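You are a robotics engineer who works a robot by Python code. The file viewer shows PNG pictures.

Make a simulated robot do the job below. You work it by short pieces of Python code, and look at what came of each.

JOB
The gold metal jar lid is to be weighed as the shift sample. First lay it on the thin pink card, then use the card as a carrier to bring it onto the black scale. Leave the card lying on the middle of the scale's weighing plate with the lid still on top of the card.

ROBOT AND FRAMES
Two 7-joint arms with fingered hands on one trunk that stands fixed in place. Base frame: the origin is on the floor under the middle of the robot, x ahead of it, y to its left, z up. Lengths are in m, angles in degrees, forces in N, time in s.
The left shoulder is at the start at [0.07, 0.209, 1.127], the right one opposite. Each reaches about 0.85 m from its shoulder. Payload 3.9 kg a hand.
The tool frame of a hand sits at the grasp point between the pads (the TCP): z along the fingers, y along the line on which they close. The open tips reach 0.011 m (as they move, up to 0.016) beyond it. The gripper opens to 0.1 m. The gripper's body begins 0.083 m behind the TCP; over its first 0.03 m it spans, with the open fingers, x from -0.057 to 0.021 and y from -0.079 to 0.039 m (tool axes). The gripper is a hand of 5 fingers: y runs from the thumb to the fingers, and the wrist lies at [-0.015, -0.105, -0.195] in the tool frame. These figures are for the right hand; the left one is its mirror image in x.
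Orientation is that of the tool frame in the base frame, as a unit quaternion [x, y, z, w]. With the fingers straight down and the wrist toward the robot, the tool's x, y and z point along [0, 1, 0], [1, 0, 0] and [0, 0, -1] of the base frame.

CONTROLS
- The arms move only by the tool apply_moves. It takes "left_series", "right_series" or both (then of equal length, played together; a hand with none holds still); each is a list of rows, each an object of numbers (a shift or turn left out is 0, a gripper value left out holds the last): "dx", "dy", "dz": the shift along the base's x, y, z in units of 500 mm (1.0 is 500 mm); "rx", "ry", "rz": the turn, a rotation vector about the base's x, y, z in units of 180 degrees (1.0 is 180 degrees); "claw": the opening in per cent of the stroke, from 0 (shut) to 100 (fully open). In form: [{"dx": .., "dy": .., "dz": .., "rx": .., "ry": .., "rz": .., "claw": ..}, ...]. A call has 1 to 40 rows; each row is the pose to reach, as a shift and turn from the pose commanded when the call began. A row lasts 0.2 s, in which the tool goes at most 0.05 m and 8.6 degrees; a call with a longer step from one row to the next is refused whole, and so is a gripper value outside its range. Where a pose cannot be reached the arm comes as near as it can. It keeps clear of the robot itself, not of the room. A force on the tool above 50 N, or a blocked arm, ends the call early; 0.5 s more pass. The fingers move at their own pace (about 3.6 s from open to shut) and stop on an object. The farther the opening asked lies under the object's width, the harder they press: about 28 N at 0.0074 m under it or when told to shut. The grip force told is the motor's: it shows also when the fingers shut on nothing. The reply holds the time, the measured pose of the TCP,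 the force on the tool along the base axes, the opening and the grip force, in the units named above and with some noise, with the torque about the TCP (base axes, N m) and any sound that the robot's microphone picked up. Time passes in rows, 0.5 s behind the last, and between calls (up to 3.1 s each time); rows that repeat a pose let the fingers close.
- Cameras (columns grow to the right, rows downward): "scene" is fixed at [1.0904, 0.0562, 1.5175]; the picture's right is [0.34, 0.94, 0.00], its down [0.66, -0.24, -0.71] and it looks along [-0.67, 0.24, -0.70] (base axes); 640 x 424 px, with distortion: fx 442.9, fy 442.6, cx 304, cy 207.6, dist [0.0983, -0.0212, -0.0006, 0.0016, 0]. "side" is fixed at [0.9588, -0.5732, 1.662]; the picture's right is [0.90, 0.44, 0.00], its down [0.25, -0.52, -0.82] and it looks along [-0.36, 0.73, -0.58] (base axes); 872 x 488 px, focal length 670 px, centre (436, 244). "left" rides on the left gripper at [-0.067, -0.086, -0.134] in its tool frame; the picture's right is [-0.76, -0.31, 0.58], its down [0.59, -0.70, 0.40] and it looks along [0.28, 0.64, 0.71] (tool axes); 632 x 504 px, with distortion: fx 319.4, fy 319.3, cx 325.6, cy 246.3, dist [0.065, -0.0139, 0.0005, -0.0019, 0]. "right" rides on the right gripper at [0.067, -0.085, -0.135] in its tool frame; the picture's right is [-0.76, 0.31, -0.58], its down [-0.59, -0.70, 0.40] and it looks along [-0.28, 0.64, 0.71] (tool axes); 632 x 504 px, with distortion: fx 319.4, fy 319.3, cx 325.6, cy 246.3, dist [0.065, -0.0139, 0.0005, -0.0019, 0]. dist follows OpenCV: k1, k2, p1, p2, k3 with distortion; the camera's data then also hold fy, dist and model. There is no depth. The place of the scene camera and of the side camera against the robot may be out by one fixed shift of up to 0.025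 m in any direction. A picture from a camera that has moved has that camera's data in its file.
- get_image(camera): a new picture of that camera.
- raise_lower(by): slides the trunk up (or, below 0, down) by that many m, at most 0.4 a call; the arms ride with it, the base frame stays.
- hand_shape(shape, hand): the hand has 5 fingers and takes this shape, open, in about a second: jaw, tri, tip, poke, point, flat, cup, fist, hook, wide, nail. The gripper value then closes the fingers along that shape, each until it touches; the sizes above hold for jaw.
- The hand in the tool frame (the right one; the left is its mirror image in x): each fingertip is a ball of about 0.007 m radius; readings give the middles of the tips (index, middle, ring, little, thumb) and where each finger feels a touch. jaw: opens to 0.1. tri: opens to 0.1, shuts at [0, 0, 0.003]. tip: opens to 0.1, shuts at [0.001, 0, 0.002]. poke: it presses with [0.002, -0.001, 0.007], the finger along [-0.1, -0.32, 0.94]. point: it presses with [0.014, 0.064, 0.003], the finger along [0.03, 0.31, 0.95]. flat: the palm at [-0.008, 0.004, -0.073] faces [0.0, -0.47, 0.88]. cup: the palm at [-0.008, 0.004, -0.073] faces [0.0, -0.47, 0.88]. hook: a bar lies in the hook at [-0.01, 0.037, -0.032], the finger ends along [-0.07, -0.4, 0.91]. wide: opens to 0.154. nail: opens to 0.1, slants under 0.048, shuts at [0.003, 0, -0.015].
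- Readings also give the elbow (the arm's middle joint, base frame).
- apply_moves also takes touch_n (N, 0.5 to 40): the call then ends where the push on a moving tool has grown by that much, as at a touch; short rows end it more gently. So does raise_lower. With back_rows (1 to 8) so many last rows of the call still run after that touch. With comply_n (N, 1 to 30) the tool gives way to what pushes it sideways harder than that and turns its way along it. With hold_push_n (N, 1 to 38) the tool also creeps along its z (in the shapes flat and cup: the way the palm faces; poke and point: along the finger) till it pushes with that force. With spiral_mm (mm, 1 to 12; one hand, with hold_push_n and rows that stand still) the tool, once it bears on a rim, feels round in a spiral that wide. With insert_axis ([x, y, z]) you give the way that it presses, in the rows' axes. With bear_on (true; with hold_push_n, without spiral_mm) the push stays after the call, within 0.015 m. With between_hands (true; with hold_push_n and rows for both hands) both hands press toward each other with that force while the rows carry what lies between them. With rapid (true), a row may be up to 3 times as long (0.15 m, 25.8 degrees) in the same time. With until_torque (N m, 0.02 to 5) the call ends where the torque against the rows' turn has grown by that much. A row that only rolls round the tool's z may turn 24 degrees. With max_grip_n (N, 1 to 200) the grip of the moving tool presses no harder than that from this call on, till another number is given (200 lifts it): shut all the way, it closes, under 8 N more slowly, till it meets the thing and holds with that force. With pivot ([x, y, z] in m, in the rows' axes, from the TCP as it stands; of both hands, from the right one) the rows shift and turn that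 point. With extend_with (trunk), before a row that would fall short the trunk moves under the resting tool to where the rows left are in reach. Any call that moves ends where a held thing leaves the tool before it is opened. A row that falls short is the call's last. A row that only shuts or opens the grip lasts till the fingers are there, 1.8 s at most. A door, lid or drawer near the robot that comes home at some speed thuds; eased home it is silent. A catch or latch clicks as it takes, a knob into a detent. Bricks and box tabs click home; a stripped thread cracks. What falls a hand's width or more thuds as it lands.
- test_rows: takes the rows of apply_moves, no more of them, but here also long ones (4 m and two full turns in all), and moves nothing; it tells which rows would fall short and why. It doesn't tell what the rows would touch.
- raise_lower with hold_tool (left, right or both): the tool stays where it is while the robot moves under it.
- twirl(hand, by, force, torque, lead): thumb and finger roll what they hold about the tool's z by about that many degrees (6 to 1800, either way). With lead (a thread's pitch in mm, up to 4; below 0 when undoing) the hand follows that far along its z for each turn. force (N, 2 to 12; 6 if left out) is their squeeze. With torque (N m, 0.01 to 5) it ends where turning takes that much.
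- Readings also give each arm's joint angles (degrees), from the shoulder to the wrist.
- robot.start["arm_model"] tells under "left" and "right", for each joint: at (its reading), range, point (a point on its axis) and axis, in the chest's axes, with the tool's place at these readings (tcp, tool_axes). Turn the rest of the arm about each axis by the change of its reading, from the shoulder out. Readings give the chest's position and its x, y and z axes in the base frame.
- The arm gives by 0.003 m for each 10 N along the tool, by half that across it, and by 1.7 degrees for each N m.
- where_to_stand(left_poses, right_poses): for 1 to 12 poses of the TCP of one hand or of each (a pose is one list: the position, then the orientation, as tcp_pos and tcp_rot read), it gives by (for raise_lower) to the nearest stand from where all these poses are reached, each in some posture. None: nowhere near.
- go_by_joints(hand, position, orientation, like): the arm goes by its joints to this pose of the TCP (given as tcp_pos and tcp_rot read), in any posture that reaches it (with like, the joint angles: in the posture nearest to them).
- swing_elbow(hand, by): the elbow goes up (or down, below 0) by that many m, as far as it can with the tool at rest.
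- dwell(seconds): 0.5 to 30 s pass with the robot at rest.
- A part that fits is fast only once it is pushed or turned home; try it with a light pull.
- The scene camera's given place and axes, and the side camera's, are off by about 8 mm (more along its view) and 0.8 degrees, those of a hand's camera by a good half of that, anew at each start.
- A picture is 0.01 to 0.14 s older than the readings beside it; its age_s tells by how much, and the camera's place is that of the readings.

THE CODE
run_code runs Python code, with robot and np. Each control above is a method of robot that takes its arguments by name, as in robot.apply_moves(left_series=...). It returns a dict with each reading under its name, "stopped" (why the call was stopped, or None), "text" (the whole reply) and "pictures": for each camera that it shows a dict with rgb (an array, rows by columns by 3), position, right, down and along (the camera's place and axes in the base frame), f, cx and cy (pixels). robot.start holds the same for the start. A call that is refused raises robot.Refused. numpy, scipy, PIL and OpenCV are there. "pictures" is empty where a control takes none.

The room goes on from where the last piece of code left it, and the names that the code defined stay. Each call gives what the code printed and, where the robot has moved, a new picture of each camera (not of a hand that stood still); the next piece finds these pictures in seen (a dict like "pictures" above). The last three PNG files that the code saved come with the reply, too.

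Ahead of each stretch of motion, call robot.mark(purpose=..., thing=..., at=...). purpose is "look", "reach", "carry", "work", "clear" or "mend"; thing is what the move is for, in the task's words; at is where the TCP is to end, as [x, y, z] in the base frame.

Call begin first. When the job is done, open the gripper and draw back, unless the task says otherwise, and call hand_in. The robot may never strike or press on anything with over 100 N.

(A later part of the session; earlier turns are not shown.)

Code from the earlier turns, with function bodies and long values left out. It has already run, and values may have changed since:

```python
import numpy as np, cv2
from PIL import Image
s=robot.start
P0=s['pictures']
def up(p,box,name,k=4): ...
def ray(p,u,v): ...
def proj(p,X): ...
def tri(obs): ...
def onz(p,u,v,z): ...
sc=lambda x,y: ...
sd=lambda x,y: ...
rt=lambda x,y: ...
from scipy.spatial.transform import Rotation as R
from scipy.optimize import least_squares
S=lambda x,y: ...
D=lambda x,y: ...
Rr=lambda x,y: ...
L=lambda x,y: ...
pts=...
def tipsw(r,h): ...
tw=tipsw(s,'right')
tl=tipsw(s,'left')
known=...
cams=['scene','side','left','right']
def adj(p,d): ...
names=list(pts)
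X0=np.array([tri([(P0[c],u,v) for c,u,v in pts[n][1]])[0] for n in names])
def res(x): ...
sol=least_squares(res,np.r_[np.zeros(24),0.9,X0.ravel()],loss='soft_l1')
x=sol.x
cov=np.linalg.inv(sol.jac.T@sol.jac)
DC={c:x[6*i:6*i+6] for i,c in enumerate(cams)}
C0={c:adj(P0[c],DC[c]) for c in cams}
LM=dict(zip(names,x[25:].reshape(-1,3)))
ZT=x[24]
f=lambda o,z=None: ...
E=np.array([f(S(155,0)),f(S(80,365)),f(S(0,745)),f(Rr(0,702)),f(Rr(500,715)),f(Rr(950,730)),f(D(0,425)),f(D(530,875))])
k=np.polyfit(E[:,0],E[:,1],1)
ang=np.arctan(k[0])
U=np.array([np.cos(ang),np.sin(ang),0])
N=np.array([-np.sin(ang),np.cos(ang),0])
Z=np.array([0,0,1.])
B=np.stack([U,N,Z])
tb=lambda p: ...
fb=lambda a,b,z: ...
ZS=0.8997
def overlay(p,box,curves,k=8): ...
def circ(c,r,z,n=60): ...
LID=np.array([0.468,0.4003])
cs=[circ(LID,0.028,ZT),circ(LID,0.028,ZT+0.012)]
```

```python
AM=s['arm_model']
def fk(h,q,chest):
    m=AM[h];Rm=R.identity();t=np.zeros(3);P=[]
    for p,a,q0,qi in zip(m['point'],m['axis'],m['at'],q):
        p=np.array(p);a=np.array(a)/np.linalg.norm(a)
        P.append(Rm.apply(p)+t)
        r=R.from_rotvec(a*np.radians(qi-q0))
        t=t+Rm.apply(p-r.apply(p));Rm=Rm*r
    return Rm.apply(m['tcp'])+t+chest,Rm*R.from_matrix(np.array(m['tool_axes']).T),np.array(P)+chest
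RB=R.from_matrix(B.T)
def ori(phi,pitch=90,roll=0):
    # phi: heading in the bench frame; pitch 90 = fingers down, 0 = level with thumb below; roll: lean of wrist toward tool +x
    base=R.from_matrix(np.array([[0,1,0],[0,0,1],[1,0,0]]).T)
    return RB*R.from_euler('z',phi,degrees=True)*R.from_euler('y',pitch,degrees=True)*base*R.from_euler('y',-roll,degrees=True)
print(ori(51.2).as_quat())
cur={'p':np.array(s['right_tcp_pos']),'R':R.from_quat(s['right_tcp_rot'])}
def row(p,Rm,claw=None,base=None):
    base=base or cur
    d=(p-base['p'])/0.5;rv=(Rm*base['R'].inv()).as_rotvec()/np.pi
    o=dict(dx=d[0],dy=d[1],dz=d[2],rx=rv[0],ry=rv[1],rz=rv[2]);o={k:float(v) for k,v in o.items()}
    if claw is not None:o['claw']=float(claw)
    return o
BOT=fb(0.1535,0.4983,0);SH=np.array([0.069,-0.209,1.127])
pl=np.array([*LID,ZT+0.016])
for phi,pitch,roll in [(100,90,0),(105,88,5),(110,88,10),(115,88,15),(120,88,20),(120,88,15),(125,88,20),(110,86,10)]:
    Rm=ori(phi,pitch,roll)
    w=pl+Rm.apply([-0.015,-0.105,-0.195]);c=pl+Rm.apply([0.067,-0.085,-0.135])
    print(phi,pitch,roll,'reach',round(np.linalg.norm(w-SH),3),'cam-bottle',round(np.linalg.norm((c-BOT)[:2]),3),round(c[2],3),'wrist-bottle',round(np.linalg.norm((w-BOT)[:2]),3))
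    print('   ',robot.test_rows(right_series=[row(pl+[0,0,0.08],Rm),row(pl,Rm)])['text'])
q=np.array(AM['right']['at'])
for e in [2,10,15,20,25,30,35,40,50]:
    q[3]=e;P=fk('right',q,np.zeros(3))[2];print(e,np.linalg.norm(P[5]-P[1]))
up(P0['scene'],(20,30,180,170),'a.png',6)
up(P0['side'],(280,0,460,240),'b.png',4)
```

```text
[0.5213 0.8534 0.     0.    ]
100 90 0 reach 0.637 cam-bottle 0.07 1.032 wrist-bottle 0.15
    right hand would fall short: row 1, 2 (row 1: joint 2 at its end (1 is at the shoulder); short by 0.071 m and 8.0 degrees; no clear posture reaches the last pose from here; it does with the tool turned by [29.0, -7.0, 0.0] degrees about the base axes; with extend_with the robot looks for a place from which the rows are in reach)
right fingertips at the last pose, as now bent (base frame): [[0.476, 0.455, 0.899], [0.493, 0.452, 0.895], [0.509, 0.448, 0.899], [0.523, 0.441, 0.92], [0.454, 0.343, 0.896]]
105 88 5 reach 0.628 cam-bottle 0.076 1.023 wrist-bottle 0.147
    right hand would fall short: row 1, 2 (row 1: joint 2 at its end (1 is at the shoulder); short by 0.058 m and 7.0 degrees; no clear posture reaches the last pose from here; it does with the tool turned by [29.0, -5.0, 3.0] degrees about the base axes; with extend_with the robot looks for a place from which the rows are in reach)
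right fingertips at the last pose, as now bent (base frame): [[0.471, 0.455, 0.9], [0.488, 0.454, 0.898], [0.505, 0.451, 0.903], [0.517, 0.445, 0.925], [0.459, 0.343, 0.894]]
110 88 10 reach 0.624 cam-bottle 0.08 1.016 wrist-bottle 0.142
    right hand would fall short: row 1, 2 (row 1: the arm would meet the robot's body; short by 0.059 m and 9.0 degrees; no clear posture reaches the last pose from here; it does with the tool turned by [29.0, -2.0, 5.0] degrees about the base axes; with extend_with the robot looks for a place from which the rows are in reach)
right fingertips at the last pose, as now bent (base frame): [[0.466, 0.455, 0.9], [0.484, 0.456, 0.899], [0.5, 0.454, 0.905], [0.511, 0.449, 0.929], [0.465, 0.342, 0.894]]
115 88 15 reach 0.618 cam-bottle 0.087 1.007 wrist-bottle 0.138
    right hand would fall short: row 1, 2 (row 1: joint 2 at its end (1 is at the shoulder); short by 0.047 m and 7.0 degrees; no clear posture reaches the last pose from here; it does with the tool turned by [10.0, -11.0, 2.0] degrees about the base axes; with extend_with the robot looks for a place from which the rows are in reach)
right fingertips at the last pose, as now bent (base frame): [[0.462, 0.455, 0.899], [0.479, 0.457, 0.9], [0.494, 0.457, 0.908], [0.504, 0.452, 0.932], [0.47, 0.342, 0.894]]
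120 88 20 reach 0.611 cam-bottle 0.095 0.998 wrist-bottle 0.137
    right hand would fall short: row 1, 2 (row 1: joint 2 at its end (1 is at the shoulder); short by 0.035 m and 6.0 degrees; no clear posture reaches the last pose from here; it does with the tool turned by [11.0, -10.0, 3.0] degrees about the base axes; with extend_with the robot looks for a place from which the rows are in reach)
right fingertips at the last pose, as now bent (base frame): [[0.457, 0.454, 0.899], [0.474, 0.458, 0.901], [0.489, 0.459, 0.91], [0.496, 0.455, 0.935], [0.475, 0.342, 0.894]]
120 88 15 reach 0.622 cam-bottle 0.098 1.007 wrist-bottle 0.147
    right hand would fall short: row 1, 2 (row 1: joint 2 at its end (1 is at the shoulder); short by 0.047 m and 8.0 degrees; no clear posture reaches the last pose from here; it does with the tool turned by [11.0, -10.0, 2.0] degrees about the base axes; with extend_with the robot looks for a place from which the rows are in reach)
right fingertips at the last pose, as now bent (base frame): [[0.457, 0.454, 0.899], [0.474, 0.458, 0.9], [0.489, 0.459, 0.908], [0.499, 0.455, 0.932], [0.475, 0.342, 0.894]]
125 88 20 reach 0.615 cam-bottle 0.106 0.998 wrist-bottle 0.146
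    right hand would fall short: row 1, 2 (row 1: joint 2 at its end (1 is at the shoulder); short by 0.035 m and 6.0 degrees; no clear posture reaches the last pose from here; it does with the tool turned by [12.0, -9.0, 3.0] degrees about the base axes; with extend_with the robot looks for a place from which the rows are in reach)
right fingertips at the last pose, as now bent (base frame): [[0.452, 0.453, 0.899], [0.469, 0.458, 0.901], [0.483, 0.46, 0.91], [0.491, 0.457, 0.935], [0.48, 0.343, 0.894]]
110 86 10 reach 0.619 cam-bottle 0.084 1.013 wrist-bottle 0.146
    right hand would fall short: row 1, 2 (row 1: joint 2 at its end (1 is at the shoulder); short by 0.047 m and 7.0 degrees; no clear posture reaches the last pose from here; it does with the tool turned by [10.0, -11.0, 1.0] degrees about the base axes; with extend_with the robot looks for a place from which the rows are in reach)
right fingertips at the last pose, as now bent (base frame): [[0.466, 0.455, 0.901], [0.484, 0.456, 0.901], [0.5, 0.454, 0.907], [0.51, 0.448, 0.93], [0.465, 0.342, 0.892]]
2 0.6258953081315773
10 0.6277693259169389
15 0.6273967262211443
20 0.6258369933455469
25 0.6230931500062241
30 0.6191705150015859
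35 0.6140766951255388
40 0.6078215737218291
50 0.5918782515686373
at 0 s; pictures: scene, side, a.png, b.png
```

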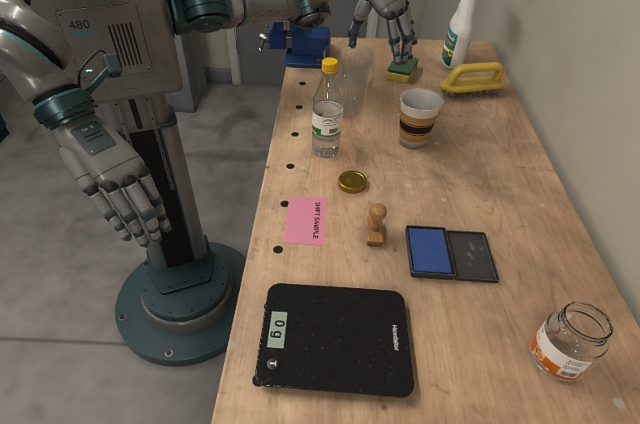

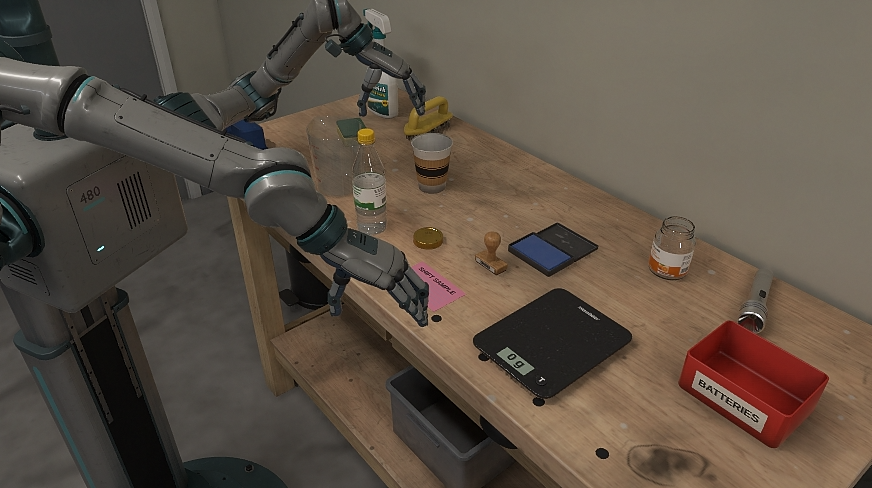

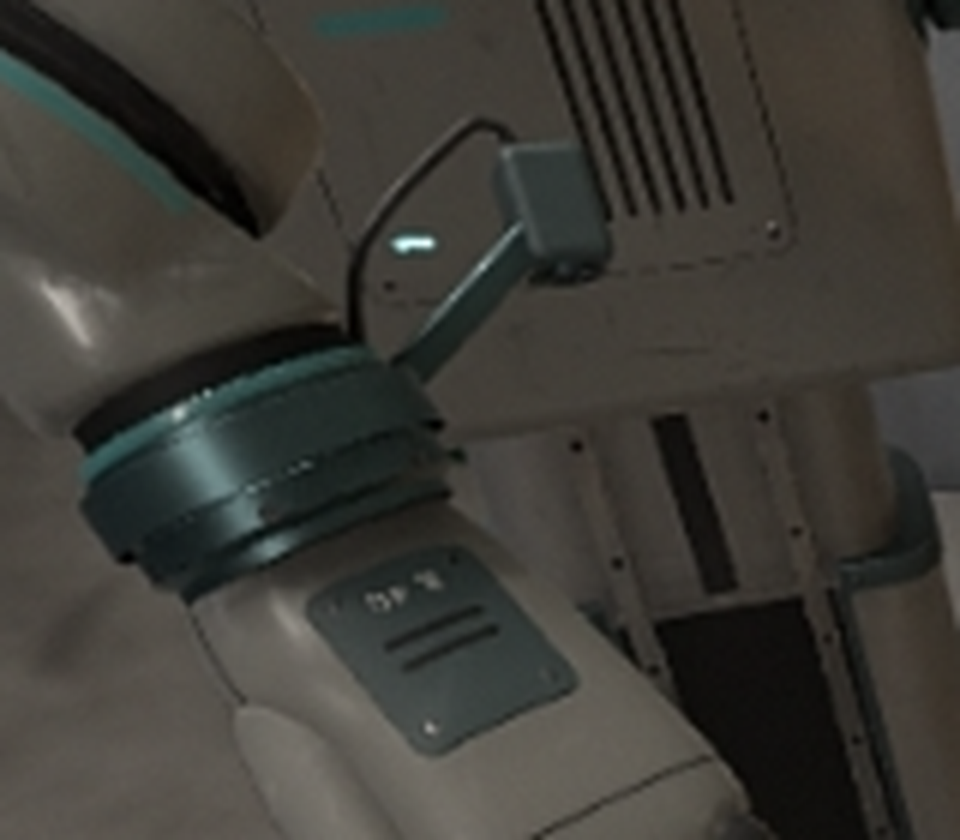

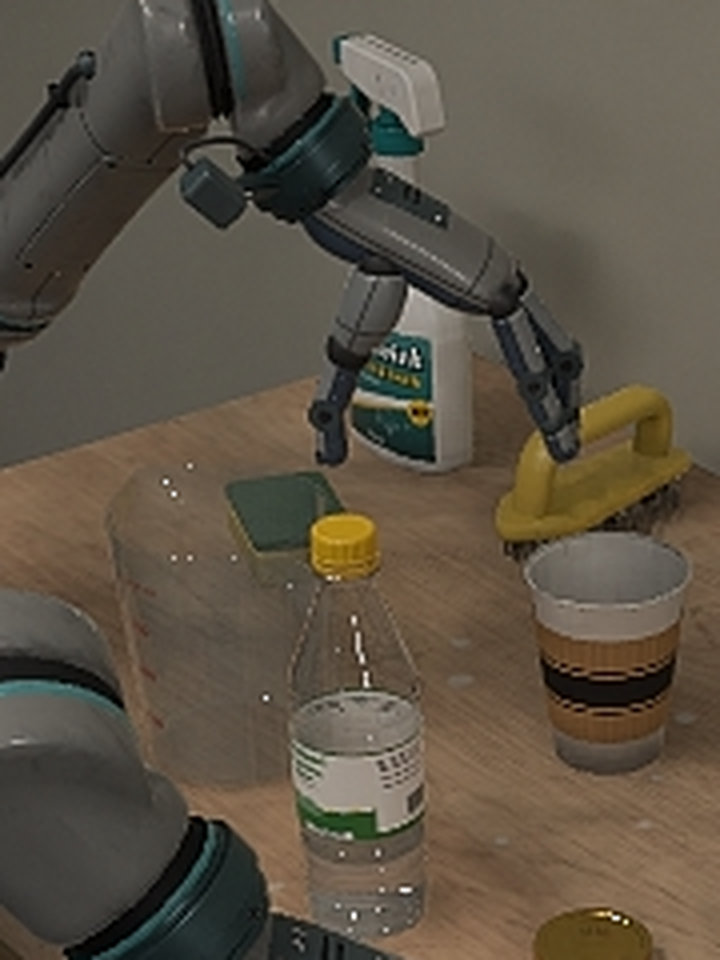

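```python
CH=np.array(s['chest position'])
def ik(h,p,Rm,q0,chest=None,elb=None,w=0.0003):
    chest=CH if chest is None else chest
    lo,hi=np.array(AM[h]['range']).T
    def r(q):
        t,Rt,P=fk(h,q,chest)
        o=list(t-p)+list(0.3*(Rt*Rm.inv()).as_rotvec())+list(w*np.radians(q-q0))
        if elb is not None:o.append(0.03*(P[3][2]-elb))
        return o
    so=least_squares(r,np.clip(q0,lo+1.1,hi-1.1),bounds=(lo+1,hi-1),x_scale=30)
    return so.x,np.linalg.norm(so.fun[:6])
JUG=onz(C0['scene'],354,108,ZT);print('jug',tb(JUG),tb(onz(C0['side'],336,186,ZT)),tri([(C0['side'],333,125),(C0['scene'],350,52)]))
CUP=fb(0.1091,0.6959,0);STP=fb(0.4033,0.596,0)
obs=[('bottle',[*BOT[:2],z],np.interp(z,[0.88,1.01,1.07,1.1],[0.032,0.032,0.016,0.017])) for z in np.arange(0.89,1.091,0.01)]
obs+=[('cup',[*CUP[:2],z],0.046) for z in (0.91,0.94,0.97)]+[('stamp',[*STP[:2],z],r) for z,r in((0.89,0.035),(0.92,0.016),(0.942,0.016))]+[('jug',[*JUG[:2],z],0.07) for z in (0.92,0.96,1.0)]
OC=np.array([o[1] for o in obs]);OR=np.array([o[2] for o in obs])
def spheres(h,q,chest=None):
    t,Rt,P=fk(h,q,CH if chest is None else chest);m=np.array([1 if h=='right' else -1,1,1]);o=[]
    def seg(n,a,b,r):
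        for k in np.linspace(0,1,10):o.append((n,a+(b-a)*k,r))
    T=lambda v:t+Rt.apply(m*v)
    seg('upper',P[1],P[3],0.06);seg('fore',P[3],P[4],0.055);seg('fore',P[4],P[5],0.047);seg('wrist',P[5],T([-0.015,-0.066,-0.143]),0.047)
    seg('palm',T([-0.012,-0.05,-0.12]),T([-0.012,0.015,-0.075]),0.042)
    o.append(('cam',T([0.071,-0.094,-0.145]),0.025));seg('thumb',T([0.005,-0.04,-0.09]),T([0,-0.058,0.003]),0.013);seg('fing',T([-0.015,0.03,-0.06]),T([-0.015,0.055,-0.015]),0.03)
    return o
def clear(h,q,chest=None):
    o=spheres(h,q,chest);Cn=np.array([a[1] for a in o]);Rr_=np.array([a[2] for a in o])
    d=np.linalg.norm(Cn[:,None]-OC[None],axis=2)-Rr_[:,None]-OR[None]
    i,j=np.unravel_index(d.argmin(),d.shape);return round(d[i,j],3),o[i][0],obs[j][0]
qL=np.array(s['left_joint angles']);qR=np.array(s['right_joint angles'])
print(clear('left',qL))
for phi in (80,95,110,125):
    for elb in (1.15,1.22,1.28,1.33,1.37):
        q,e=ik('left',pl,ori(phi),qL,elb=elb)
        print(phi,elb,round(e,4),q.round(0),fk('left',q,CH)[2][3].round(3),clear('left',q))
pp=fb(0.408,0.352,ZT+0.002);ps=fb(0.635,0.403,ZT+0.03)
for phi in(90,75):
    print(robot.test_rows(right_series=[row(pp-0.06*N,ori(phi,0)),row(pp,ori(phi,0)),row(pp+0.05*Z,ori(phi,0)),row(ps+0.02*Z,ori(phi,0)),row(ps,ori(phi,10)),row(ps-0.015*Z,ori(phi,27))])['text'])
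```

```text
jug [-0.0292  0.5657  0.8814] [-0.0324  0.5323  0.8814] (array([0.1852, 0.513 , 1.024 ]), [np.float64(0.000878420021566153), np.float64(0.0008784200215661163)])
(np.float64(0.055), 'thumb', 'bottle')
80 1.15 0.0 [ 152.   84.   20.  124.  -96. -101.  129.] [0.111 0.494 1.147] (np.float64(-0.033), 'fore', 'bottle')
80 1.22 0.0 [165.  69.   2. 124. -94. -86. 130.] [0.125 0.477 1.219] (np.float64(-0.019), 'fore', 'bottle')
80 1.28 0.0 [164.  54.  -4. 124. -93. -72. 131.] [0.142 0.444 1.279] (np.float64(-0.003), 'fore', 'bottle')
80 1.33 0.0 [162.  39.  -8. 124. -92. -56. 132.] [0.165 0.393 1.328] (np.float64(0.01), 'fore', 'bottle')
80 1.37 0.0 [158.  20. -13. 124. -90. -37. 132.] [0.196 0.315 1.364] (np.float64(0.011), 'wrist', 'bottle')
95 1.15 0.0 [ 122.   80.   51.  120.  -86. -115.  149.] [0.141 0.488 1.149] (np.float64(-0.032), 'fore', 'bottle')
95 1.22 0.0 [151.  67.  16. 120. -84. -98. 148.] [0.152 0.47  1.219] (np.float64(-0.012), 'fore', 'bottle')
95 1.28 0.0 [156.  52.   5. 120. -82. -82. 146.] [0.168 0.434 1.279] (np.float64(0.011), 'fore', 'bottle')
95 1.33 0.0 [157.  36.  -3. 120. -79. -66. 143.] [0.188 0.379 1.328] (np.float64(0.028), 'wrist', 'bottle')
95 1.37 0.0 [154.  15. -11. 120. -72. -44. 137.] [0.217 0.289 1.362] (np.float64(0.028), 'wrist', 'bottle')
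110 1.15 0.0 [ 111.   75.   61.  115.  -74. -127.  169.] [0.168 0.48  1.15 ] (np.float64(-0.033), 'fore', 'bottle')
110 1.22 0.0 [ 141.   63.   25.  115.  -73. -108.  164.] [0.178 0.46  1.219] (np.float64(-0.004), 'fore', 'bottle')
110 1.28 0.0 [149.  49.  11. 115. -71. -91. 159.] [0.193 0.422 1.279] (np.float64(0.024), 'fore', 'bottle')
110 1.33 0.0 [152.  32.   1. 115. -66. -72. 153.] [0.212 0.36  1.328] (np.float64(0.038), 'palm', 'bottle')
110 1.37 0.0 [150.  11.  -9. 115. -54. -51. 141.] [0.236 0.267 1.356] (np.float64(0.038), 'palm', 'bottle')
125 1.15 0.0003 [144.  46.  15. 109. -59. -98. 171.] [0.214 0.411 1.275] (np.float64(0.034), 'fore', 'bottle')
125 1.22 0.0001 [144.  46.  15. 109. -59. -98. 171.] [0.214 0.41  1.276] (np.float64(0.034), 'fore', 'bottle')
125 1.28 0.0 [144.  45.  14. 109. -58. -97. 171.] [0.215 0.407 1.279] (np.float64(0.036), 'fore', 'bottle')
125 1.33 0.0 [147.  26.   1. 109. -51. -76. 160.] [0.234 0.336 1.328] (np.float64(0.038), 'palm', 'bottle')
125 1.37 0.0 [146.   9.  -9. 109. -39. -60. 146.] [0.252 0.258 1.346] (np.float64(0.038), 'palm', 'bottle')
right hand would fall short: row 4, 5, 6 (row 4: the arm is stretched; short by 0.078 m and 0.0 degrees; the last pose is in reach with the trunk moved by -0.1 m; with extend_with the robot looks for a place from which the rows are in reach)
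right fingertips at the last pose, as now bent (base frame): [[0.749, 0.134, 0.947], [0.766, 0.131, 0.947], [0.781, 0.121, 0.948], [0.786, 0.096, 0.954], [0.735, 0.087, 0.845]]
right hand would fall short: row 4, 5 (row 4: the arm is stretched; short by 0.036 m and 0.0 degrees; another posture of the arm reaches the last pose; with extend_with the robot looks for a place from which the rows are in reach)
right fingertips at the last pose, as now bent (base frame): [[0.755, 0.132, 0.947], [0.771, 0.125, 0.947], [0.782, 0.111, 0.948], [0.781, 0.086, 0.954], [0.729, 0.09, 0.845]]
at 0 s; pictures: scene, side
```

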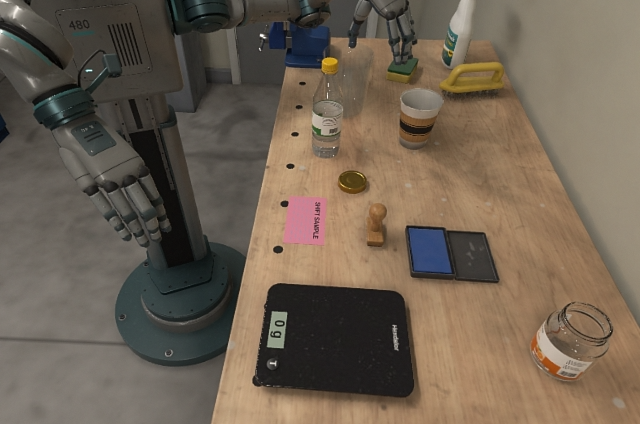

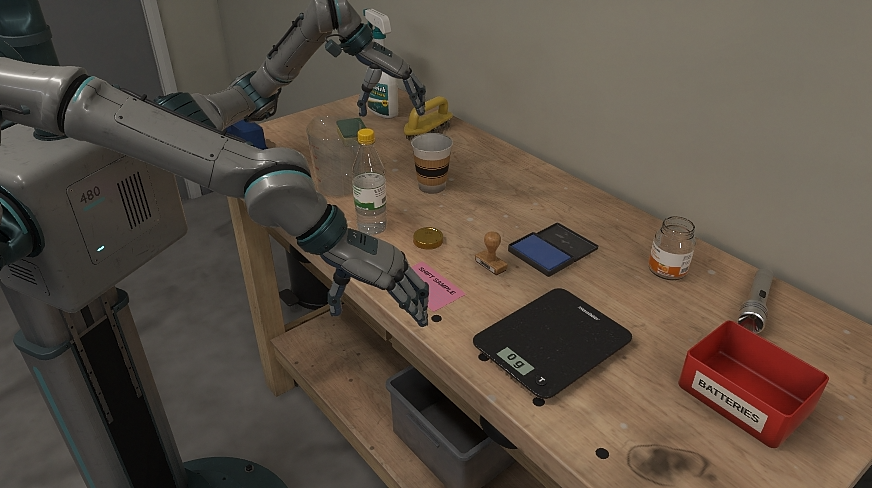

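```python
Rg=ori(102,90,-10)
for hz in (0.07,0.10,0.14):
  for elb in (1.34,1.37):
    q1,e=ik('left',pl+[0,0,hz],Rg,np.array([152,30,0,115,-66,-70,150.]),elb=elb)
    print(hz,elb,q1.round(0),e,clear('left',q1))
    o=[]
    for k in np.linspace(0,1,11):
        q=qL+(q1-qL)*k;o.append((tb(fk('left',q,CH)[0]).round(3).tolist(),clear('left',q)))
    if elb==1.37:
        for a in o:print('    ',a)
q=q1
for hz in (0.1,0.05,0):
    q,e=ik('left',pl+[0,0,hz],Rg,q);print(hz,q.round(0),fk('left',q,CH)[2][3],clear('left',q))
pc=fb(0.3733-0.004,0.467+0.002,ZT+0.017)
for k in np.linspace(0,1,11):
    p=pl+(pc-pl)*min(1,k*1.3)+Z*0.04*np.sin(np.pi*k)**.5
    q,e=ik('left',p,ori(102*(1-k),90,-10),q);print(round(k,1),q.round(0),fk('left',q,CH)[2][3],clear('left',q))
```

```text
0.07 1.34 [158.  33.   5. 111. -54. -87. 136.] 2.620962191145903e-07 (np.float64(0.061), 'palm', 'bottle')
0.07 1.37 [158.  18.  -4. 111. -47. -71. 126.] 6.279647324930395e-07 (np.float64(0.061), 'palm', 'bottle')
     ([0.117, 0.587, 1.099], (np.float64(0.055), 'thumb', 'bottle'))
     ([0.188, 0.55, 1.088], (np.float64(-0.018), 'thumb', 'bottle'))
     ([0.242, 0.508, 1.071], (np.float64(0.026), 'thumb', 'bottle'))
     ([0.279, 0.468, 1.049], (np.float64(0.053), 'upper', 'jug'))
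     ([0.301, 0.436, 1.021], (np.float64(0.074), 'fore', 'bottle'))
     ([0.311, 0.418, 0.993], (np.float64(0.074), 'fore', 'bottle'))
     ([0.312, 0.415, 0.966], (np.float64(0.081), 'fore', 'bottle'))
     ([0.305, 0.43, 0.945], (np.float64(0.084), 'fing', 'stamp'))
     ([0.294, 0.46, 0.935], (np.float64(0.077), 'fing', 'stamp'))
     ([0.281, 0.504, 0.941], (np.float64(0.063), 'palm', 'bottle'))
     ([0.264, 0.556, 0.967], (np.float64(0.061), 'palm', 'bottle'))
0.1 1.34 [161.  36.   7. 110. -51. -94. 135.] 3.1740274269930835e-07 (np.float64(0.068), 'palm', 'bottle')
0.1 1.37 [162.  23.  -1. 110. -46. -80. 127.] 4.087205077510804e-07 (np.float64(0.068), 'palm', 'bottle')
     ([0.117, 0.587, 1.099], (np.float64(0.055), 'thumb', 'bottle'))
     ([0.184, 0.553, 1.09], (np.float64(-0.014), 'thumb', 'bottle'))
     ([0.236, 0.515, 1.077], (np.float64(0.017), 'thumb', 'bottle'))
     ([0.272, 0.479, 1.058], (np.float64(0.053), 'upper', 'jug'))
     ([0.295, 0.451, 1.036], (np.float64(0.072), 'upper', 'jug'))
     ([0.307, 0.434, 1.013], (np.float64(0.082), 'fore', 'bottle'))
     ([0.31, 0.431, 0.991], (np.float64(0.089), 'fore', 'bottle'))
     ([0.306, 0.443, 0.974], (np.float64(0.087), 'fing', 'stamp'))
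     ([0.296, 0.47, 0.967], (np.float64(0.082), 'palm', 'bottle'))
     ([0.282, 0.509, 0.973], (np.float64(0.07), 'palm', 'bottle'))
     ([0.264, 0.556, 0.997], (np.float64(0.068), 'palm', 'bottle'))
0.14 1.34 [ 165.   38.   10.  108.  -47. -102.  135.] 4.059189561586068e-07 (np.float64(0.074), 'palm', 'bottle')
0.14 1.37 [166.  27.   2. 108. -43. -89. 127.] 3.905679048807346e-07 (np.float64(0.074), 'palm', 'bottle')
     ([0.117, 0.587, 1.099], (np.float64(0.055), 'thumb', 'bottle'))
     ([0.18, 0.556, 1.093], (np.float64(-0.009), 'thumb', 'bottle'))
     ([0.229, 0.522, 1.083], (np.float64(0.008), 'thumb', 'bottle'))
     ([0.264, 0.49, 1.069], (np.float64(0.052), 'upper', 'jug'))
     ([0.288, 0.464, 1.053], (np.float64(0.07), 'upper', 'jug'))
     ([0.301, 0.449, 1.035], (np.float64(0.093), 'fore', 'bottle'))
     ([0.306, 0.446, 1.019], (np.float64(0.097), 'fing', 'stamp'))
     ([0.304, 0.457, 1.007], (np.float64(0.091), 'fing', 'stamp'))
     ([0.296, 0.481, 1.004], (np.float64(0.086), 'fing', 'bottle'))
     ([0.283, 0.515, 1.013], (np.float64(0.077), 'fing', 'bottle'))
     ([0.264, 0.556, 1.037], (np.float64(0.074), 'palm', 'bottle'))
0.1 [162.  28.   2. 110. -48. -84. 130.] [0.1757 0.3414 1.3609] (np.float64(0.068), 'palm', 'bottle')
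0.05 [156.  28.   1. 111. -54. -79. 134.] [0.2001 0.3443 1.3464] (np.float64(0.056), 'palm', 'bottle')
0 [148.  28.   2. 111. -60. -74. 138.] [0.2273 0.3449 1.3273] (np.float64(0.053), 'palm', 'bottle')
0.0 [148.  28.   2. 111. -60. -74. 138.] [0.2273 0.3449 1.3273] (np.float64(0.053), 'palm', 'bottle')
0.1 [153.  30.   3. 114. -65. -73. 132.] [0.209  0.3504 1.3368] (np.float64(0.06), 'palm', 'bottle')
0.2 [155.  32.   5. 117. -70. -71. 126.] [0.1982 0.3584 1.3382] (np.float64(0.064), 'fing', 'stamp')
0.3 [157.  34.   6. 119. -76. -68. 120.] [0.1895 0.3683 1.3361] (np.float64(0.047), 'fing', 'stamp')
0.4 [158.  37.   8. 121. -82. -65. 113.] [0.1826 0.3794 1.3311] (np.float64(0.03), 'fing', 'stamp')
0.5 [159.  40.   9. 122. -87. -61. 105.] [0.1778 0.3909 1.3237] (np.float64(0.02), 'fing', 'stamp')
0.6 [158.  43.  10. 123. -92. -56.  96.] [0.1753 0.4018 1.3145] (np.float64(0.022), 'fing', 'stamp')
0.7 [157.  46.  11. 123. -95. -51.  86.] [0.1754 0.4112 1.3043] (np.float64(0.035), 'fing', 'stamp')
0.8 [156.  49.  12. 122. -98. -45.  74.] [0.1741 0.4216 1.2925] (np.float64(0.048), 'fing', 'stamp')
0.9 [156.  53.  10. 121. -98. -39.  58.] [0.1663 0.4361 1.2772] (np.float64(0.032), 'fore', 'bottle')
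1.0 [154.  57.   9. 119. -96. -31.  41.] [0.1672 0.4466 1.2593] (np.float64(0.005), 'fore', 'bottle')
at 0 s; pictures: none, as the robot has not moved
```

```python
from scipy.interpolate import CubicSpline, PchipInterpolator
from scipy.spatial.transform import RotationSpline, Slerp
def path(wps,n,ease=True):
    # wps: list of (pos, Rot, claw); smooth path in n rows
    P=np.array([w[0] for w in wps]);Rs=R.concatenate([w[1] for w in wps])
    d=[max(np.linalg.norm(P[i+1]-P[i]),0.25*(Rs[i+1]*Rs[i].inv()).magnitude(),1e-4) for i in range(len(P)-1)]
    u=np.r_[0,np.cumsum(d)];u/=u[-1]
    t=np.arange(1,n+1)/n
    if ease:t=0.25*t+0.75*(0.5-0.5*np.cos(np.pi*t))
    t=np.clip(t,0,1)
    ps=PchipInterpolator(u,tb(P))(t)@B;rs=Slerp(u,Rs)(t)
    cl=[w[2] for w in wps]
    cs=[None]*n if cl[-1] is None else np.interp(t,u,cl)
    return [(ps[i],rs[i],cs[i]) for i in range(n)]
q=qL.copy()
for elb in np.arange(1.1,1.42,0.04):
    q,e=ik('left',np.array(s['left_tcp_pos']),R.from_quat(s['left_tcp_rot']),q,elb=elb,w=0.0001);print(round(elb,2),q.round(0),fk('left',q,CH)[2][3],round(e,4))
    if abs(elb-1.34)<0.01:qs=q.copy()
wA=[(np.array(s['left_tcp_pos']),R.from_quat(s['left_tcp_rot']),100),(fb(0.20,0.605,1.125),ori(72,90,-4),92),(fb(0.275,0.585,1.09),ori(96,90,-9),85),(fb(0.268,0.558,0.99),Rg,78)]
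q=qs
for p,r_,c in path(wA,14):
    q,e=ik('left',p,r_,q);print(tb(p).round(3),q.round(0),fk('left',q,CH)[2][3].round(3),round(e,4),clear('left',q))
curL={'p':wA[0][0],'R':wA[0][1]}
t=robot.test_rows(left_series=[row(*w,base=curL) for w in path(wA,14)]+[row(pl,Rg,base=curL)]);print(t['text'],t.keys())
```

```text
1.1 [ 110.  116.  107.  125.  -60. -114.   69.] [-0.0299  0.4796  1.0999] 0.0
1.14 [  91.  120.  121.  125.  -60. -102.   64.] [-0.0548  0.4702  1.1399] 0.0
1.18 [ 76. 126. 129. 125. -59. -91.  59.] [-0.0726  0.4557  1.18  ] 0.0
1.22 [ 65. 132. 134. 125. -57. -80.  54.] [-0.0838  0.4364  1.22  ] 0.0
1.26 [ 56. 139. 137. 125. -54. -70.  48.] [-0.0882  0.4122  1.26  ] 0.0
1.3 [ 48. 146. 139. 125. -49. -61.  42.] [-0.0857  0.386   1.2956] 0.0
1.34 [ 48. 146. 139. 125. -49. -61.  42.] [-0.0856  0.386   1.2957] 0.0
1.38 [ 48. 146. 139. 125. -49. -61.  42.] [-0.0856  0.386   1.2957] 0.0001
[0.125 0.59  1.104] [ 45. 146. 141. 124. -50. -61.  45.] [-0.076  0.386  1.305] 0.0 (np.float64(0.049), 'thumb', 'bottle')
[0.139 0.595 1.11 ] [ 40. 146. 145. 122. -50. -61.  50.] [-0.059  0.384  1.318] 0.0 (np.float64(0.04), 'thumb', 'bottle')
[0.156 0.599 1.117] [ 38. 146. 146. 122. -53. -60.  55.] [-0.052  0.383  1.324] 0.0178 (np.float64(0.038), 'thumb', 'bottle')
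[0.177 0.603 1.123] [ 36. 146. 146. 122. -57. -58.  62.] [-0.046  0.383  1.327] 0.0424 (np.float64(0.037), 'thumb', 'bottle')
[0.199 0.605 1.125] [ 34. 146. 146. 123. -61. -57.  70.] [-0.041  0.383  1.33 ] 0.0689 (np.float64(0.036), 'thumb', 'bottle')
[0.225 0.603 1.122] [ 32. 146. 146. 124. -65. -57.  79.] [-0.033  0.383  1.334] 0.0987 (np.float64(0.033), 'thumb', 'bottle')
[0.253 0.597 1.112] [ 103.   76.  105.  105.  -48. -162.  144.] [0.161 0.482 1.156] 0.0 (np.float64(0.039), 'upper', 'jug')
[0.272 0.589 1.098] [ 116.   71.   86.  102.  -44. -163.  155.] [0.179 0.471 1.179] 0.0 (np.float64(0.059), 'upper', 'jug')
[0.275 0.582 1.083] [ 121.   69.   77.  101.  -40. -163.  162.] [0.184 0.467 1.189] 0.0 (np.float64(0.07), 'upper', 'jug')
[0.275 0.576 1.062] [ 120.   69.   76.  103.  -42. -161.  164.] [0.184 0.468 1.184] 0.0 (np.float64(0.065), 'upper', 'jug')
[0.273 0.57  1.039] [ 117.   70.   76.  105.  -44. -159.  166.] [0.184 0.469 1.178] 0.0 (np.float64(0.055), 'fore', 'bottle')
[0.272 0.564 1.017] [ 115.   71.   76.  107.  -46. -157.  167.] [0.184 0.471 1.171] 0.0 (np.float64(0.041), 'fore', 'bottle')
[0.27 0.56 1.  ] [ 113.   71.   75.  108.  -48. -155.  168.] [0.183 0.472 1.166] 0.0 (np.float64(0.03), 'fore', 'bottle')
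[0.268 0.558 0.99 ] [ 111.   71.   75.  109.  -50. -153.  168.] [0.183 0.473 1.163] 0.0 (np.float64(0.023), 'fore', 'bottle')
every row is in reach
left fingertips at the last pose, as now bent (base frame): [[0.486, 0.453, 0.897], [0.469, 0.458, 0.896], [0.454, 0.463, 0.903], [0.442, 0.461, 0.926], [0.456, 0.344, 0.895]] dict_keys(['stopped', 'text', 'every row is in reach', 'left fingertips at the last pose, as now bent (base frame)', 'pictures'])
at 0 s; pictures: scene, side
```

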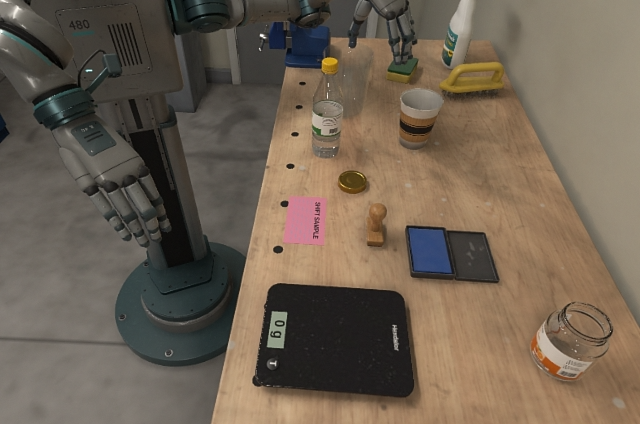

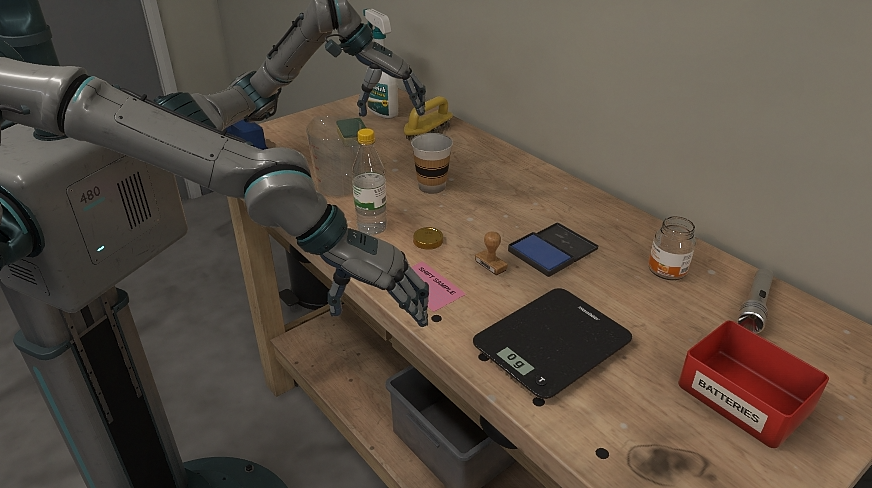

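```python
CH1=CH+[0,0,0.065]
for hz,elb in ((0.10,1.39),(0.14,1.41),(0.18,1.42)):
    q1,e=ik('left',pl+[0,0,hz],Rg,np.array([152,30,0,115,-66,-70,150.]),elb=elb,chest=CH1)
    print(hz,elb,q1.round(0),e)
    for k in [0,.04,.08,.12,.16,.2,.25,.3,.4,.5,.6,.8,1]:
        q=qL+(q1-qL)*k;print('   ',tb(fk('left',q,CH1)[0]).round(3),fk('left',q,CH1)[2][3].round(3),clear('left',q,CH1))
    q=q1
    for h_ in (0.05,0):
        q,e=ik('left',pl+[0,0,h_],Rg,q,chest=CH1);print(h_,q.round(0),fk('left',q,CH1)[2][3],clear('left',q,CH1))
```

```text
0.1 1.39 [153.  35.   5. 111. -59. -85. 139.] 2.1049640942680837e-07
    [0.117 0.587 1.164] [-0.002  0.483  1.131] (np.float64(0.081), 'thumb', 'bottle')
    [0.142 0.577 1.16 ] [0.011 0.488 1.139] (np.float64(0.061), 'thumb', 'bottle')
    [0.166 0.567 1.154] [0.025 0.491 1.147] (np.float64(0.044), 'thumb', 'bottle')
    [0.187 0.555 1.148] [0.038 0.494 1.156] (np.float64(0.032), 'thumb', 'bottle')
    [0.207 0.544 1.142] [0.051 0.496 1.165] (np.float64(0.028), 'thumb', 'bottle')
    [0.225 0.532 1.135] [0.063 0.498 1.175] (np.float64(0.031), 'thumb', 'bottle')
    [0.245 0.517 1.124] [0.079 0.498 1.188] (np.float64(0.043), 'thumb', 'bottle')
    [0.262 0.503 1.113] [0.093 0.497 1.201] (np.float64(0.058), 'thumb', 'bottle')
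    [0.287 0.479 1.089] [0.12  0.491 1.228] (np.float64(0.09), 'thumb', 'bottle')
    [0.301 0.463 1.062] [0.144 0.481 1.256] (np.float64(0.102), 'palm', 'bottle')
    [0.307 0.458 1.036] [0.163 0.466 1.284] (np.float64(0.102), 'fing', 'stamp')
    [0.296 0.484 0.997] [0.191 0.425 1.34 ] (np.float64(0.082), 'fing', 'bottle')
    [0.264 0.556 0.997] [0.202 0.372 1.39 ] (np.float64(0.068), 'palm', 'bottle')
0.05 [145.  35.   6. 110. -64. -80. 143.] [0.2278 0.3724 1.37  ] (np.float64(0.056), 'palm', 'bottle')
0 [137.  35.   7. 108. -70. -75. 147.] [0.2541 0.37   1.3452] (np.float64(0.053), 'palm', 'bottle')
0.14 1.41 [159.  32.   4. 111. -53. -86. 134.] 2.714922599019476e-07
    [0.117 0.587 1.164] [-0.002  0.483  1.131] (np.float64(0.081), 'thumb', 'bottle')
    [0.143 0.576 1.161] [0.012 0.488 1.139] (np.float64(0.061), 'thumb', 'bottle')
    [0.167 0.565 1.156] [0.026 0.492 1.148] (np.float64(0.045), 'thumb', 'bottle')
    [0.189 0.553 1.151] [0.04  0.495 1.157] (np.float64(0.034), 'thumb', 'bottle')
    [0.209 0.54  1.146] [0.053 0.497 1.167] (np.float64(0.032), 'thumb', 'bottle')
    [0.227 0.527 1.14 ] [0.066 0.498 1.177] (np.float64(0.036), 'thumb', 'bottle')
    [0.247 0.511 1.131] [0.082 0.498 1.191] (np.float64(0.049), 'thumb', 'bottle')
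    [0.263 0.496 1.122] [0.096 0.497 1.205] (np.float64(0.064), 'thumb', 'bottle')
    [0.288 0.471 1.1  ] [0.123 0.49  1.234] (np.float64(0.094), 'thumb', 'bottle')
    [0.302 0.455 1.077] [0.145 0.478 1.265] (np.float64(0.11), 'palm', 'bottle')
    [0.307 0.451 1.055] [0.162 0.462 1.297] (np.float64(0.11), 'palm', 'bottle')
    [0.296 0.481 1.024] [0.183 0.417 1.357] (np.float64(0.085), 'fing', 'bottle')
    [0.264 0.556 1.037] [0.185 0.359 1.41 ] (np.float64(0.074), 'palm', 'bottle')
0.05 [146.  33.   4. 110. -63. -77. 142.] [0.2309 0.3619 1.3765] (np.float64(0.056), 'palm', 'bottle')
0 [137.  32.   5. 108. -69. -72. 146.] [0.2578 0.3596 1.3511] (np.float64(0.053), 'palm', 'bottle')
0.18 1.42 [163.  31.   4. 109. -48. -91. 132.] 3.3255111468404815e-07
    [0.117 0.587 1.164] [-0.002  0.483  1.131] (np.float64(0.081), 'thumb', 'bottle')
    [0.142 0.576 1.161] [0.012 0.488 1.139] (np.float64(0.062), 'thumb', 'bottle')
    [0.166 0.565 1.158] [0.026 0.492 1.148] (np.float64(0.047), 'thumb', 'bottle')
    [0.188 0.553 1.154] [0.04  0.495 1.157] (np.float64(0.037), 'thumb', 'bottle')
    [0.208 0.54  1.15 ] [0.054 0.497 1.167] (np.float64(0.035), 'thumb', 'bottle')
    [0.225 0.527 1.145] [0.067 0.498 1.177] (np.float64(0.039), 'thumb', 'bottle')
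    [0.244 0.512 1.139] [0.082 0.498 1.191] (np.float64(0.051), 'thumb', 'bottle')
    [0.261 0.497 1.131] [0.096 0.497 1.206] (np.float64(0.065), 'thumb', 'bottle')
    [0.285 0.473 1.113] [0.122 0.49  1.237] (np.float64(0.092), 'thumb', 'bottle')
    [0.299 0.458 1.095] [0.142 0.478 1.269] (np.float64(0.114), 'thumb', 'bottle')
    [0.305 0.454 1.077] [0.158 0.461 1.302] (np.float64(0.114), 'palm', 'bottle')
    [0.296 0.484 1.056] [0.173 0.416 1.366] (np.float64(0.093), 'fing', 'bottle')
    [0.264 0.556 1.077] [0.167 0.357 1.42 ] (np.float64(0.087), 'palm', 'bottle')
0.05 [146.  33.   5. 110. -64. -77. 142.] [0.2304 0.3636 1.3755] (np.float64(0.056), 'palm', 'bottle')
0 [137.  33.   6. 108. -69. -73. 146.] [0.2572 0.3613 1.3502] (np.float64(0.053), 'palm', 'bottle')
at 0 s; pictures: none, as the robot has not moved
```

```python
def show(r,h):
    global last,CHn
    last=r
    if 'chest position' in r: CHn=np.array(r['chest position'])
    print('stopped:',r['stopped'],'t',r['clock'],'tcp(bench)',tb(r[h+'_tcp_pos']),'F(bench)',tb(r[h+'_wrist_force']).round(1),'w',r[h+'_grip_width'],'gf',r[h+'_gripper_force'])
    print('  q',r[h+'_joint angles'],'elbow',r[h+'_elbow'],'chest',CHn,clear(h,np.array(r[h+'_joint angles']),CHn))
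    print('  tips tool',r[h+'_fingertips']);print('  tips bench',tb(tipsw(r,h)).round(4).tolist())
q1,e=ik('left',pl+[0,0,0.14],Rg,np.array([152,30,0,115,-66,-70,150.]),elb=1.41,chest=CH1)
robot.mark(purpose='reach',thing='gold metal jar lid',at=pl.tolist())
r=robot.raise_lower(by=0.065);show(r,'left')
if r['left_tcp_pos'][2]>1.155:
    r=robot.go_by_joints(hand='left',position=(pl+[0,0,0.14]).tolist(),orientation=Rg.as_quat().tolist(),like=q1.tolist());show(r,'left')
    r=robot.hand_shape(shape='tri',hand='left');show(r,'left')
print(r['text'])
```

```text
stopped: None t 1.4 tcp(bench) [0.1186 0.5886 1.1638] F(bench) [-0.7 -0.3  0.8] w 0.1 gf 0.1
  q [131.1, 114.7, 91.7, 124.7, -59.3, -126.0, 74.1] elbow [-0.0012, 0.4842, 1.1313] chest [0.0003 0.0005 1.1917] (np.float64(0.08), 'thumb', 'bottle')
  tips tool [[-0.0062, 0.0553, 0.0001], [0.0117, 0.0572, 0.0042], [0.0279, 0.0579, 0.0004], [0.0426, 0.054, -0.0213], [0.0002, -0.0581, 0.0033]]
  tips bench [[0.1581, 0.6278, 1.1638], [0.1453, 0.6405, 1.1597], [0.1331, 0.6512, 1.1635], [0.1192, 0.6573, 1.1852], [0.0821, 0.5434, 1.1604]]
stopped: None t 4.6 tcp(bench) [0.2639 0.557  1.0374] F(bench) [-1.5 -0.2 -0.3] w 0.1 gf 0.1
  q [159.4, 26.8, 0.5, 110.8, -50.6, -79.8, 131.0] elbow [0.1893, 0.3382, 1.4222] chest [0.0001 0.0004 1.1916] (np.float64(0.074), 'palm', 'bottle')
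  tips tool [[-0.0062, 0.0553, 0.0001], [0.0117, 0.0572, 0.0042], [0.0279, 0.0579, 0.0004], [0.0426, 0.054, -0.0213], [0.0002, -0.0581, 0.0033]]
  tips bench [[0.2584, 0.6124, 1.036], [0.2401, 0.6104, 1.035], [0.2249, 0.6079, 1.0415], [0.2152, 0.602, 1.0654], [0.2752, 0.5, 1.0344]]
stopped: None t 5.5 tcp(bench) [0.264  0.5566 1.0372] F(bench) [-1.1  0.4  0.6] w 0.1 gf 0.1
  q [159.3, 26.8, 0.5, 110.9, -50.6, -79.9, 131.0] elbow [0.1889, 0.3375, 1.4207] chest [0.     0.0004 1.1916] (np.float64(0.073), 'palm', 'bottle')
  tips tool [[-0.0072, 0.0547, -0.0004], [0.0089, 0.0565, 0.0037], [0.0238, -0.0144, -0.0357], [0.0348, -0.0142, -0.0408], [0.0002, -0.0581, 0.0033]]
  tips bench [[0.2598, 0.6116, 1.0361], [0.2432, 0.61, 1.0348], [0.2499, 0.5391, 1.0765], [0.2401, 0.5373, 1.0834], [0.2752, 0.4996, 1.0342]]
clock: 5.5
left_tcp_pos: [0.4678, 0.4008, 1.0372]
left_tcp_rot: [0.106, 0.991, 0.007, -0.085]
left_wrist_force: [-0.8, 0.8, 0.6]
left_torque: [-0.01, 0.0, -0.01]
left_grip_width: 0.1
left_gripper_force: 0.1
left_shape: tri
left_fingertips: [[-0.0072, 0.0547, -0.0004], [0.0089, 0.0565, 0.0037], [0.0238, -0.0144, -0.0357], [0.0348, -0.0142, -0.0408], [0.0002, -0.0581, 0.0033]]
left_joint angles: [159.3, 26.8, 0.5, 110.9, -50.6, -79.9, 131.0]
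left_elbow: [0.1889, 0.3375, 1.4207]
right_tcp_pos: [0.5986, -0.0005, 1.1293]
right_tcp_rot: [0.521, 0.854, 0.0, 0.0]
right_wrist_force: [-0.2, -0.1, 0.1]
right_torque: [0.01, 0.06, -0.01]
right_grip_width: 0.0998
right_gripper_force: 0.1
right_shape: jaw
right_fingertips: [[0.0062, 0.0544, 0.0003], [-0.0104, 0.0569, 0.004], [-0.0275, 0.0563, 0.0001], [-0.0427, 0.0522, -0.0205], [-0.0008, -0.0573, 0.0026]]
right_joint angles: [154.5, -3.1, 20.8, 90.3, 6.8, -32.6, 0.4]
right_elbow: [0.2199, -0.1801, 1.4411]
trunk travel left (down, up): [-0.834, 0.006]
chest position: [0.0, 0.0004, 1.1916]
chest axes: [[1.0, 0.0, 0.0], [0.0, 1.0, 0.0], [0.0, 0.0, 1.0]]
at 6 s; pictures: scene, right, left, side
```

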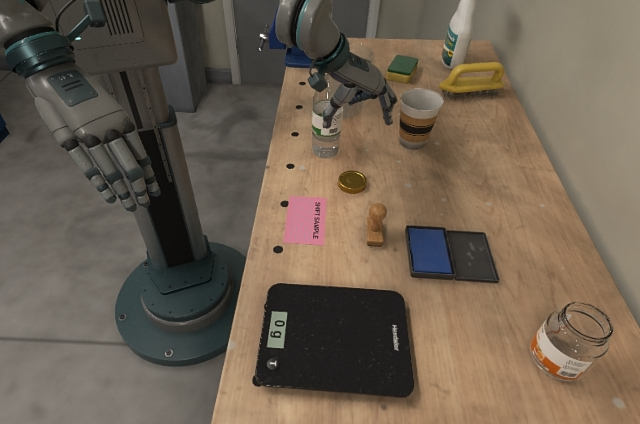

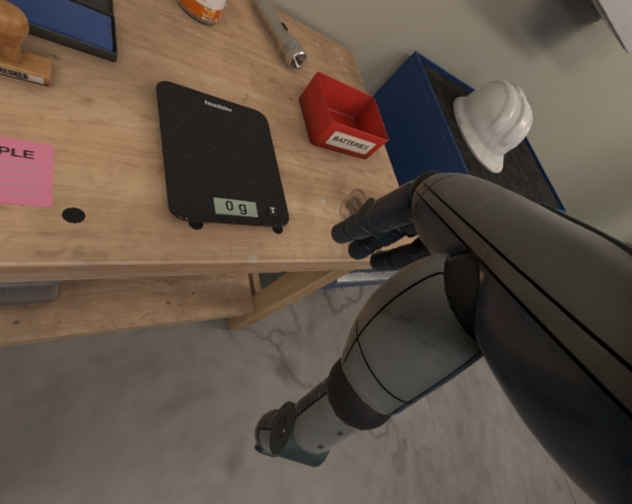

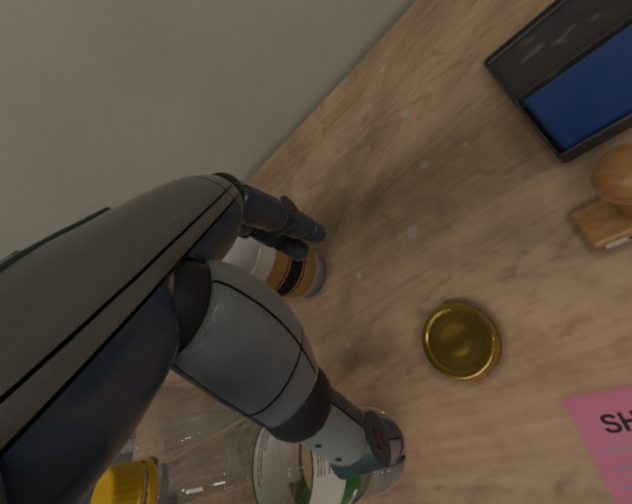

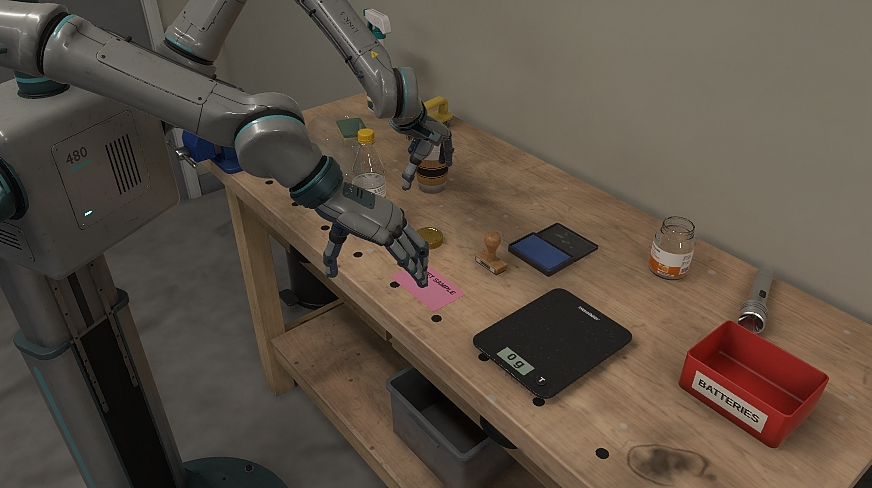

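```python
def camM(p): return np.stack([p['right'],p['down'],p['along']],1)
DL={c:np.r_[camM(P0[c]).T@DC[c][:3],camM(P0[c]).T@DC[c][3:]] for c in cams}
def cor(c,p=None):
    p=seen[c] if p is None else p
    M=camM(p);return adj(p,np.r_[M@DL[c][:3],M@DL[c][3:]])
P1=dict(seen);r1=r
cs=[circ(LID,0.0297,ZT),circ(LID,0.0297,ZT+0.012),np.array([LM[n] for n in('A','B','C','cFL','ink2','ink3')])]
Image.fromarray(overlay(cor('left'),(380,80,632,420),cs,4)).save('a.png')
Image.fromarray(overlay(cor('scene'),(300,60,420,200),cs+[tipsw(r,'left')],7)).save('b.png')
```

```text
at 6 s; pictures: a.png, b.png
```

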